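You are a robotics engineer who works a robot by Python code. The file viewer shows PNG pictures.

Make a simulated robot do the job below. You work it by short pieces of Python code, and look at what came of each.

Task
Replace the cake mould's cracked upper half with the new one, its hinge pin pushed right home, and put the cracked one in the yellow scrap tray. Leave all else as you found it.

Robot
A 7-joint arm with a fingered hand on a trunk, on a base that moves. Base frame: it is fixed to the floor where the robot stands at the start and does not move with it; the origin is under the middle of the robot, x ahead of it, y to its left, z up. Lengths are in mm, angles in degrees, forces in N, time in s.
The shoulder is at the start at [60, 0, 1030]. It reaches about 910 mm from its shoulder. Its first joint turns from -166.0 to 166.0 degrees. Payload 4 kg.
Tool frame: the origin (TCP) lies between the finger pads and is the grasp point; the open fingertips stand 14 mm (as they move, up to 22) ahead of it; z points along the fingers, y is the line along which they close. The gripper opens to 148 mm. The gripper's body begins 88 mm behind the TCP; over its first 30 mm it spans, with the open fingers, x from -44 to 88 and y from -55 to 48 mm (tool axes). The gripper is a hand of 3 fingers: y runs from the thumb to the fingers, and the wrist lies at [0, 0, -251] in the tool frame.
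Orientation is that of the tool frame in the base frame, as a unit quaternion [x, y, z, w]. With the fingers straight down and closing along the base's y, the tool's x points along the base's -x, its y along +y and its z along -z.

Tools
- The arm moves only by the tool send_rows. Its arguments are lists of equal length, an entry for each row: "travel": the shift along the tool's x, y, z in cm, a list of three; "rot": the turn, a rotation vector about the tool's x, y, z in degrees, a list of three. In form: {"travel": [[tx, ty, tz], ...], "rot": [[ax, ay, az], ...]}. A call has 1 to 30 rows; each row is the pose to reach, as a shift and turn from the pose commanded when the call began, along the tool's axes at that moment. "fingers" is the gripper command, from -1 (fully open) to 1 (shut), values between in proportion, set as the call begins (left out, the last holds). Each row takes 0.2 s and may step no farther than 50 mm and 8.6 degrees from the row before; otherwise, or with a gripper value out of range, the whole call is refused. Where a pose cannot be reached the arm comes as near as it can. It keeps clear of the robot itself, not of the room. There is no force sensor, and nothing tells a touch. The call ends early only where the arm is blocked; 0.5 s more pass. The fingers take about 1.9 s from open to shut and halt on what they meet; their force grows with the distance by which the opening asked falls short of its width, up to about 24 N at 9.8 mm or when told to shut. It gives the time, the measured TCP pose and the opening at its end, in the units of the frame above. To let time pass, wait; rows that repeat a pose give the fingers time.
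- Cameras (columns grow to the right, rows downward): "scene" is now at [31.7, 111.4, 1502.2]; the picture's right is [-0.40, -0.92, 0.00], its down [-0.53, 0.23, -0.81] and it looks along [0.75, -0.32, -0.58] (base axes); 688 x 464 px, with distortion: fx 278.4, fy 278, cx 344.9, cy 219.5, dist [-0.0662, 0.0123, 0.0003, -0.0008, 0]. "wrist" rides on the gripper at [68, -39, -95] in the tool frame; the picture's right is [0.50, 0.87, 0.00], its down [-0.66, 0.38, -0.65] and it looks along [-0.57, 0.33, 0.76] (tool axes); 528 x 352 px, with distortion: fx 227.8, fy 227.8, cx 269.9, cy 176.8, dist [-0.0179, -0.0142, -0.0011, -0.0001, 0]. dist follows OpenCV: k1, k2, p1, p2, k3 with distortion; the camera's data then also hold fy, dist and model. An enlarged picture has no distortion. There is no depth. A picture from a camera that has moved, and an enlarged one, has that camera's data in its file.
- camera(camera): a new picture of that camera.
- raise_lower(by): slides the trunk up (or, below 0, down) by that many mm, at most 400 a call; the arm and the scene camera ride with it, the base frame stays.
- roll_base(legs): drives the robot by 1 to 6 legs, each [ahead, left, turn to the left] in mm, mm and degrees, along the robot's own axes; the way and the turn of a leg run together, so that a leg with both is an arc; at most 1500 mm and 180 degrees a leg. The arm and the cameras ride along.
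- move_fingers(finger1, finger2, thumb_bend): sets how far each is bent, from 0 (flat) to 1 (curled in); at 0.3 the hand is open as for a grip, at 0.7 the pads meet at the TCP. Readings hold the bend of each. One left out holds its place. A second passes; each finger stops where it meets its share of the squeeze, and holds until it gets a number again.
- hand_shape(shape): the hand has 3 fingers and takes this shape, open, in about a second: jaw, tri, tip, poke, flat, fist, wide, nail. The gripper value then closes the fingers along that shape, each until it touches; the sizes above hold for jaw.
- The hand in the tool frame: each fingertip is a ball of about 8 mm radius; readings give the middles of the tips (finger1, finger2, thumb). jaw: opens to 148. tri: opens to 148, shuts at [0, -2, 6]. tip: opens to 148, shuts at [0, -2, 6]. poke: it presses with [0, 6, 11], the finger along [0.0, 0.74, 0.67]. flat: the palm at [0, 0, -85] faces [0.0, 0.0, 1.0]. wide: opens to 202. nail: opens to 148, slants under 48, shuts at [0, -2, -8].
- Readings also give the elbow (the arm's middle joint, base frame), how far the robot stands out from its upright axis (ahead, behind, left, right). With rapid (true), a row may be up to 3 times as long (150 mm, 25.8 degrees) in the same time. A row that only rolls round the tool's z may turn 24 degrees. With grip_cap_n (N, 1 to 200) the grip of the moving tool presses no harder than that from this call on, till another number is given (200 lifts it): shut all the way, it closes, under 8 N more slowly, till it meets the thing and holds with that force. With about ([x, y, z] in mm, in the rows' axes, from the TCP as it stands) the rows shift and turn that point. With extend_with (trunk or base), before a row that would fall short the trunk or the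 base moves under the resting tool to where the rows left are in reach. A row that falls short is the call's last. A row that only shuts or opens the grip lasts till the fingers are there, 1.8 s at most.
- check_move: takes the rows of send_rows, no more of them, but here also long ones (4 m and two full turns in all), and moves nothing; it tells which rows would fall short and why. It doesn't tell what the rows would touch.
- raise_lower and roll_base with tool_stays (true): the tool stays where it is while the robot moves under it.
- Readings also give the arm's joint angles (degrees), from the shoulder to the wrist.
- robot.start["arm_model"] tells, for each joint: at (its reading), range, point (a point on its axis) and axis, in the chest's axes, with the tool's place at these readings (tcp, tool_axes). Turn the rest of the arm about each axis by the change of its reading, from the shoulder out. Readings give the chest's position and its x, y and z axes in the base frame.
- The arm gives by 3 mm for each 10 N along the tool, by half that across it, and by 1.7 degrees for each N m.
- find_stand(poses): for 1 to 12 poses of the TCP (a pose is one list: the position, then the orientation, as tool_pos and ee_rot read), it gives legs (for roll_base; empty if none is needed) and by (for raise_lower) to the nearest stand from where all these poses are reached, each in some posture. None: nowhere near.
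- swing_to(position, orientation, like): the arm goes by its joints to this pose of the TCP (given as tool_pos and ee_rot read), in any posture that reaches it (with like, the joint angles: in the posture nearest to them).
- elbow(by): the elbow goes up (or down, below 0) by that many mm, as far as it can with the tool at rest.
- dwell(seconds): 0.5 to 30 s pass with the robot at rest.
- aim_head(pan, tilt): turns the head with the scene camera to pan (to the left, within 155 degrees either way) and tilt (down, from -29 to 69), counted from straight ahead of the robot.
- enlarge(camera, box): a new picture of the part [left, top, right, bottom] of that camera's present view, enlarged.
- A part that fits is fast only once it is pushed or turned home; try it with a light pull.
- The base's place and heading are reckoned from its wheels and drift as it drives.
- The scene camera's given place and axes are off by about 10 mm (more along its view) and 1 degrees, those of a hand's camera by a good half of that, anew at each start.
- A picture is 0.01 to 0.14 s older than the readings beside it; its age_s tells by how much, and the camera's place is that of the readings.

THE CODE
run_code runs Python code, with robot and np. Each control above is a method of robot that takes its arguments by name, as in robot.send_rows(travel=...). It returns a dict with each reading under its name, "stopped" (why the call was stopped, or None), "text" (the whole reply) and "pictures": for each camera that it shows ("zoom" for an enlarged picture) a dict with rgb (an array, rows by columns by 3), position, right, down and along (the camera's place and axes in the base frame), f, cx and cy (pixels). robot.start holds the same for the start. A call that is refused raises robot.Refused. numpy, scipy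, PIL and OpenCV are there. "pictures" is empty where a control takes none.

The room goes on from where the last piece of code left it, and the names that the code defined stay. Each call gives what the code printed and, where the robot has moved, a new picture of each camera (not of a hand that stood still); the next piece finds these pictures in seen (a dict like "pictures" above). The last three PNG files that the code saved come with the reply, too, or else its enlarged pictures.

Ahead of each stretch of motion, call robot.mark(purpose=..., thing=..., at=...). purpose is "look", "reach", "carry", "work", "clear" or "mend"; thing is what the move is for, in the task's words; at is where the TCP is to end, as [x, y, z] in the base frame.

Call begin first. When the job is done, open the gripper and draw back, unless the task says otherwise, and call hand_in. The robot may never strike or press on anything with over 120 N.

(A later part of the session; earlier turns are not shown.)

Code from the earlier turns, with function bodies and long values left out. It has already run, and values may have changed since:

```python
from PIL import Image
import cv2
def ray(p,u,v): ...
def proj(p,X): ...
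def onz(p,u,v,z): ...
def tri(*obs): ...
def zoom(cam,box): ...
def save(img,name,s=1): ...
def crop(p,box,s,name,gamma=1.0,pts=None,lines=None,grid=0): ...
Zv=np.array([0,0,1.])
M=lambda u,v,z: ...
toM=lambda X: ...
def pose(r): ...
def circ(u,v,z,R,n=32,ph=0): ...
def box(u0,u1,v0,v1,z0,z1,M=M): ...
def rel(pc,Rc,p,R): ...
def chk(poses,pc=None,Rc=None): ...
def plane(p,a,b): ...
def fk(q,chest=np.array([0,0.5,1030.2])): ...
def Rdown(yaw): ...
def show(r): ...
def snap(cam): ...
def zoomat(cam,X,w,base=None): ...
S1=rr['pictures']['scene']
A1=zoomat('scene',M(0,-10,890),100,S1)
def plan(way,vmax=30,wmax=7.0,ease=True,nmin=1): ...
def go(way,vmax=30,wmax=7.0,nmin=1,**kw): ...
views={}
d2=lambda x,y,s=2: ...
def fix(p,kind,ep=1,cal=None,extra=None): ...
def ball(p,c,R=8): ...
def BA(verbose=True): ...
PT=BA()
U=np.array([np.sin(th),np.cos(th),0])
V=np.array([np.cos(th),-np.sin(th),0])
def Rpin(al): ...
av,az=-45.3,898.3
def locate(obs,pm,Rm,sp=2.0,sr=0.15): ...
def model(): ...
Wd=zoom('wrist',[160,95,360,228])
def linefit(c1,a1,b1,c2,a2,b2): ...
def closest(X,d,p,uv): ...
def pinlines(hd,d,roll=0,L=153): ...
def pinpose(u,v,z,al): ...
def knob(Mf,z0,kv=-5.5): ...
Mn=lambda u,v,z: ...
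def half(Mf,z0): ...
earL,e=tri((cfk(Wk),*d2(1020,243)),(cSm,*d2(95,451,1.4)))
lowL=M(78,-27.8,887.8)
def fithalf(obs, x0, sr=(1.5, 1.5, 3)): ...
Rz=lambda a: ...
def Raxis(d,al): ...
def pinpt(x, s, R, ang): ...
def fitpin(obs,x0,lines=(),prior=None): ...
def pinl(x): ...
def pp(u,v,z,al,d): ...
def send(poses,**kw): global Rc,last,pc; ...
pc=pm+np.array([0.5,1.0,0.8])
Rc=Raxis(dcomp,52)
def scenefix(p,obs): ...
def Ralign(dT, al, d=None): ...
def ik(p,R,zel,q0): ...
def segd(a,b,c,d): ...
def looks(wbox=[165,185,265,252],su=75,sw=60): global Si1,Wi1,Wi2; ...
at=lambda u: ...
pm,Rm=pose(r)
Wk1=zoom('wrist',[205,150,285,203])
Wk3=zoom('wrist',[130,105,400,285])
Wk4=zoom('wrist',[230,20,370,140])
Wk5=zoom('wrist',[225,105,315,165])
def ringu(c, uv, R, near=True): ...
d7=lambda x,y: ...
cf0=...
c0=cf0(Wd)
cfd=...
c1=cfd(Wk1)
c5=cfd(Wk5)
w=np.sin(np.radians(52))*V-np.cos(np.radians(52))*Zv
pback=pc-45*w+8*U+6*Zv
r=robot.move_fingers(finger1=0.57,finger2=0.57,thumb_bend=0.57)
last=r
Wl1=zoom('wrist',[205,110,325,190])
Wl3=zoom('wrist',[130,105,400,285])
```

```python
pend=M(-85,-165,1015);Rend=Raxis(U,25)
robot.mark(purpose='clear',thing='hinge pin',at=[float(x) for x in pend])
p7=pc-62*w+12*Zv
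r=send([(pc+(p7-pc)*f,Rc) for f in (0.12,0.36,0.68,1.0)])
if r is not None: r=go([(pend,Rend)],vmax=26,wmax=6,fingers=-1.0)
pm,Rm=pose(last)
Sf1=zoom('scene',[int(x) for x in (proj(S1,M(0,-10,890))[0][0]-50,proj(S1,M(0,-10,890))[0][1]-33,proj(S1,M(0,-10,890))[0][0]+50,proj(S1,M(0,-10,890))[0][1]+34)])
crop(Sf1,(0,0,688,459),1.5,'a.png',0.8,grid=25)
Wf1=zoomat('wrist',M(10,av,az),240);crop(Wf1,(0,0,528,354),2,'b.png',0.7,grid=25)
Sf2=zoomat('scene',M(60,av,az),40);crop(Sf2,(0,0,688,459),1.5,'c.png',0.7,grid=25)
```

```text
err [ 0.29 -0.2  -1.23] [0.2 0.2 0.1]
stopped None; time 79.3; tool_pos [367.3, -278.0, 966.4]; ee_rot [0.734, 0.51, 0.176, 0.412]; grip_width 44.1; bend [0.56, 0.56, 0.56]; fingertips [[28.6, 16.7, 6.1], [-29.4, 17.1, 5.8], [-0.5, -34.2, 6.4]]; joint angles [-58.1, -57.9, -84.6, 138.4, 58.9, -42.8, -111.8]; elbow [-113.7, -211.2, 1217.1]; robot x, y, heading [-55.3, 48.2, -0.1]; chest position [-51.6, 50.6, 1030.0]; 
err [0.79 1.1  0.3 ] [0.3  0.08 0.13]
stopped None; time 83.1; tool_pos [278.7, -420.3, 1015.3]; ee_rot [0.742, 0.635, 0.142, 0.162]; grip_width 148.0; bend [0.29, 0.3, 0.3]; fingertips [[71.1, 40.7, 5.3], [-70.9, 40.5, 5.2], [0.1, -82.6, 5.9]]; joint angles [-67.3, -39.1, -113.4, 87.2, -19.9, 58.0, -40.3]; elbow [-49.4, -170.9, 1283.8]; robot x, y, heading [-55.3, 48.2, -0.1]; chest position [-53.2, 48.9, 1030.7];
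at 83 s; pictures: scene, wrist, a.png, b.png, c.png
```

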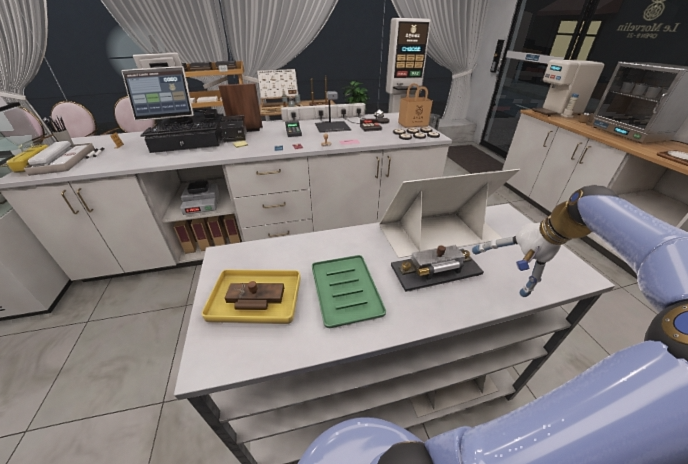

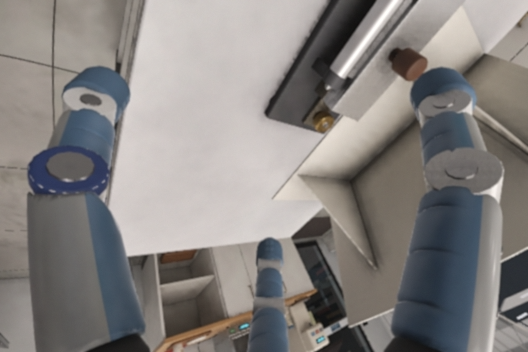

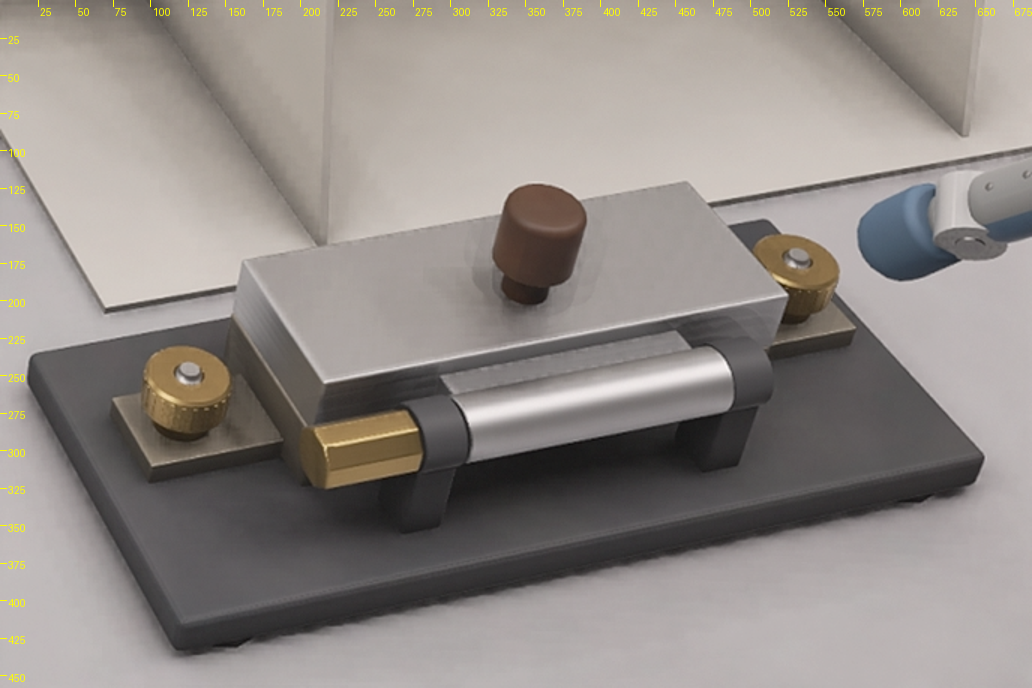

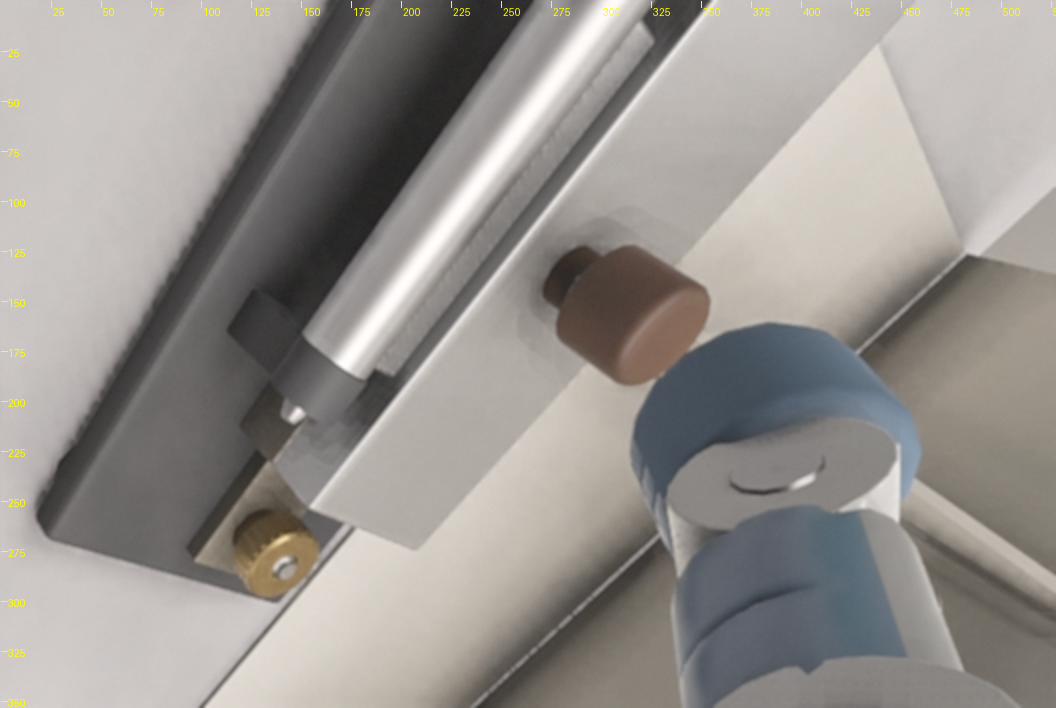

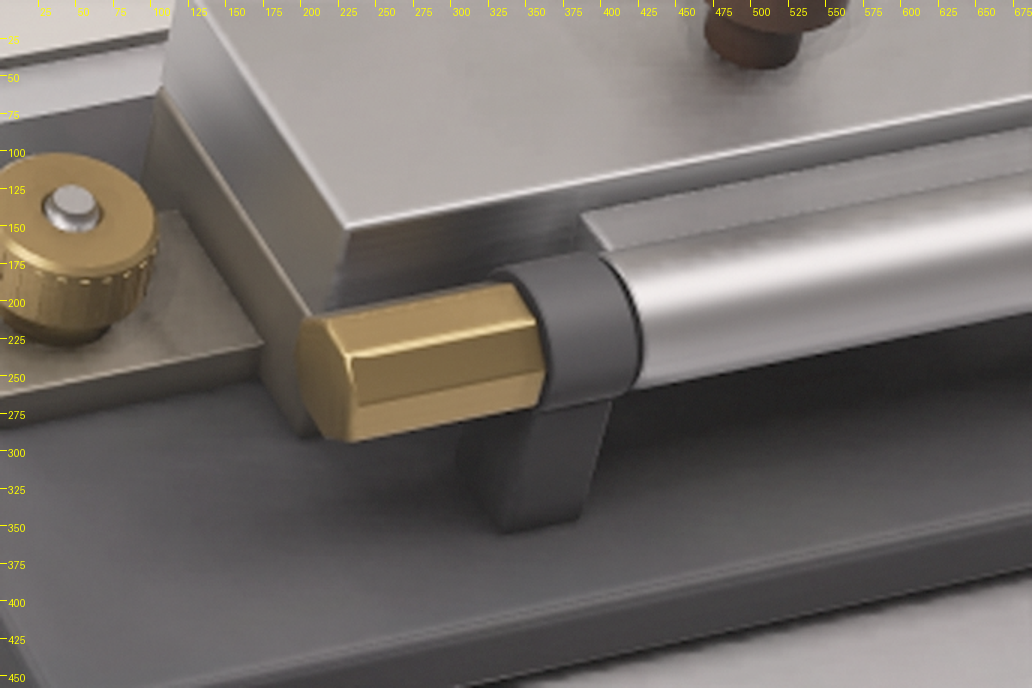

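```python
def rect(p,u0,u1,h0,h1,s=10):
    # view resampled on the plane through the hinge axis that faces the scene camera
    c=fix(p,'s');up=np.sin(np.radians(50))*V+np.cos(np.radians(50))*Zv
    uu,hh=np.meshgrid(np.arange(u0,u1,-1/s),np.arange(h1,h0,-1/s))
    X=M(0,av,az)+uu[...,None]*U+hh[...,None]*up;q=proj(c,X.reshape(-1,3)).reshape(*uu.shape,2).astype(np.float32)
    return cv2.remap(p['rgb'],q[...,0],q[...,1],cv2.INTER_CUBIC)
im=np.vstack([rect(A1,100,0,-20,20),rect(Sf1,100,0,-20,20)]).copy();im=(255*(im/255.)**0.7).astype(np.uint8)
for u in (92,60,42): im[:,int((100-u)*10)]=(0,255,0)
Image.fromarray(im).save('a.png')
Se_=snap('scene')
Image.fromarray(np.vstack([cv2.resize(S1['rgb'][160:340,190:530],None,fx=3,fy=3,interpolation=cv2.INTER_CUBIC),cv2.resize(Se_['rgb'][160:340,190:530],None,fx=3,fy=3,interpolation=cv2.INTER_CUBIC)])).save('b.png')
Yf=zoomat('scene',[560,189,870],130);crop(Yf,(0,0,688,459),1.2,'c.png',0.8)
```

```text
at 83 s; pictures: a.png, b.png, c.png
```

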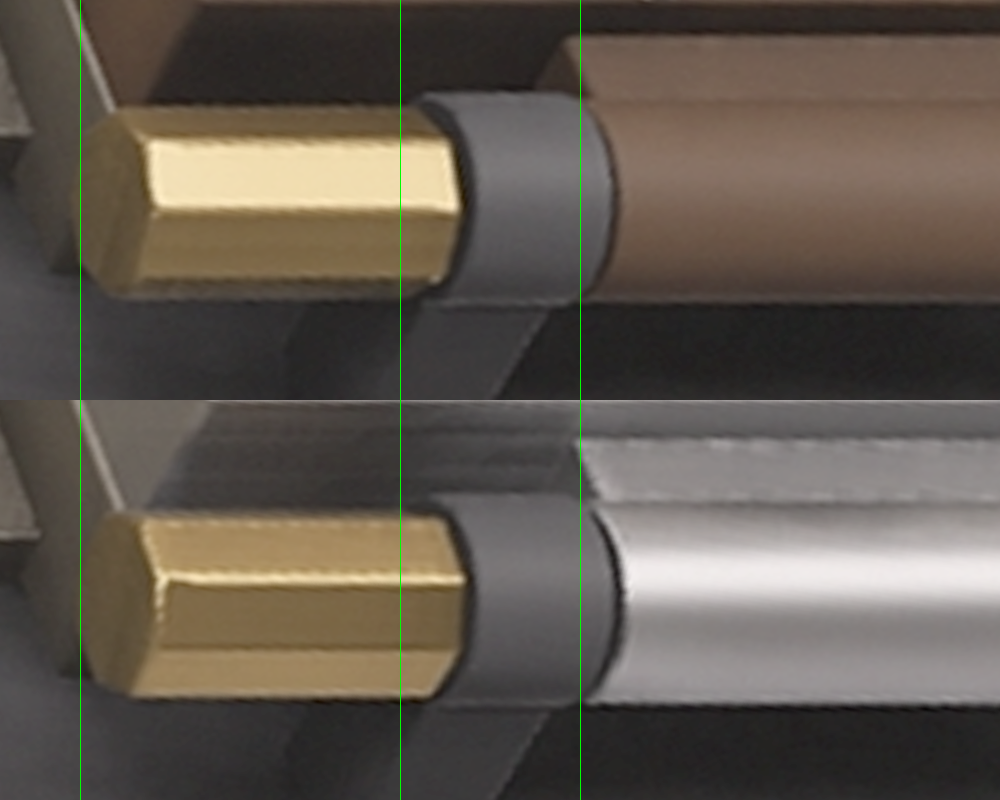

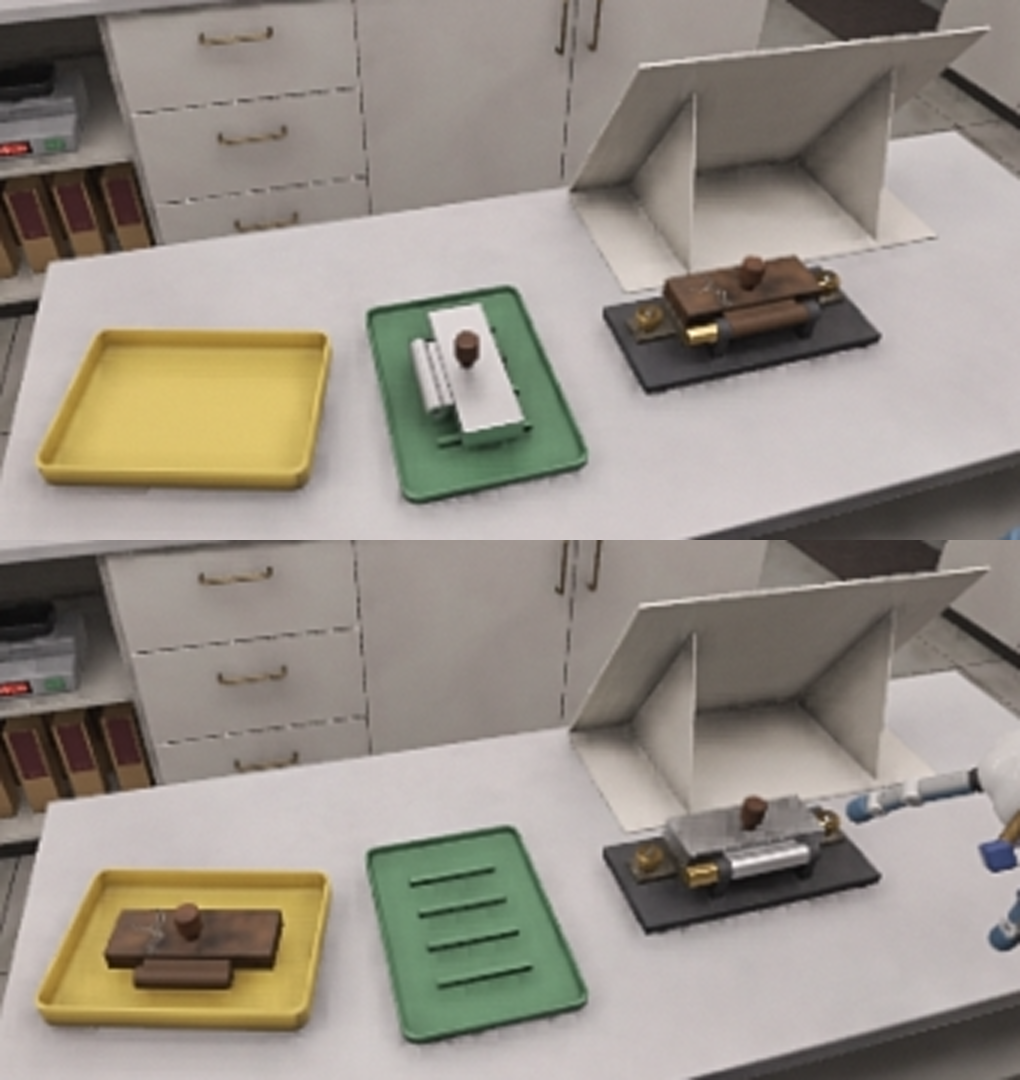

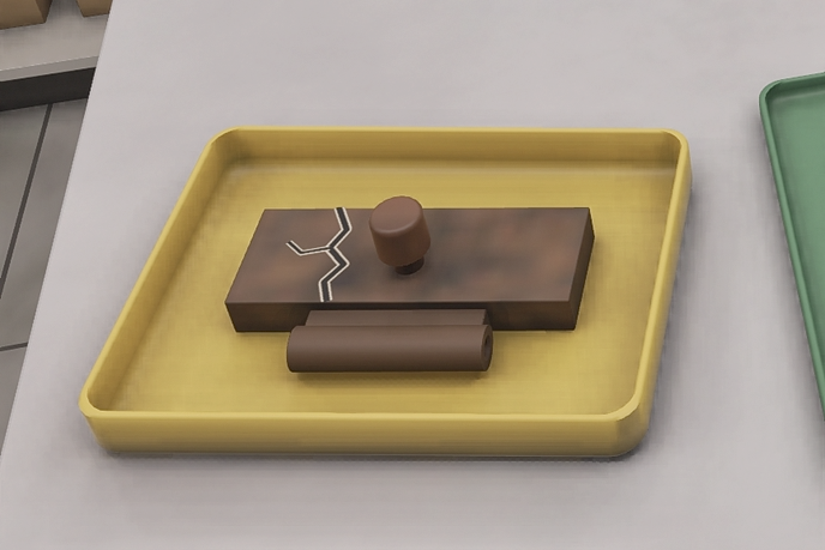

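Request:
hand_in()

```text
Handed in.
```

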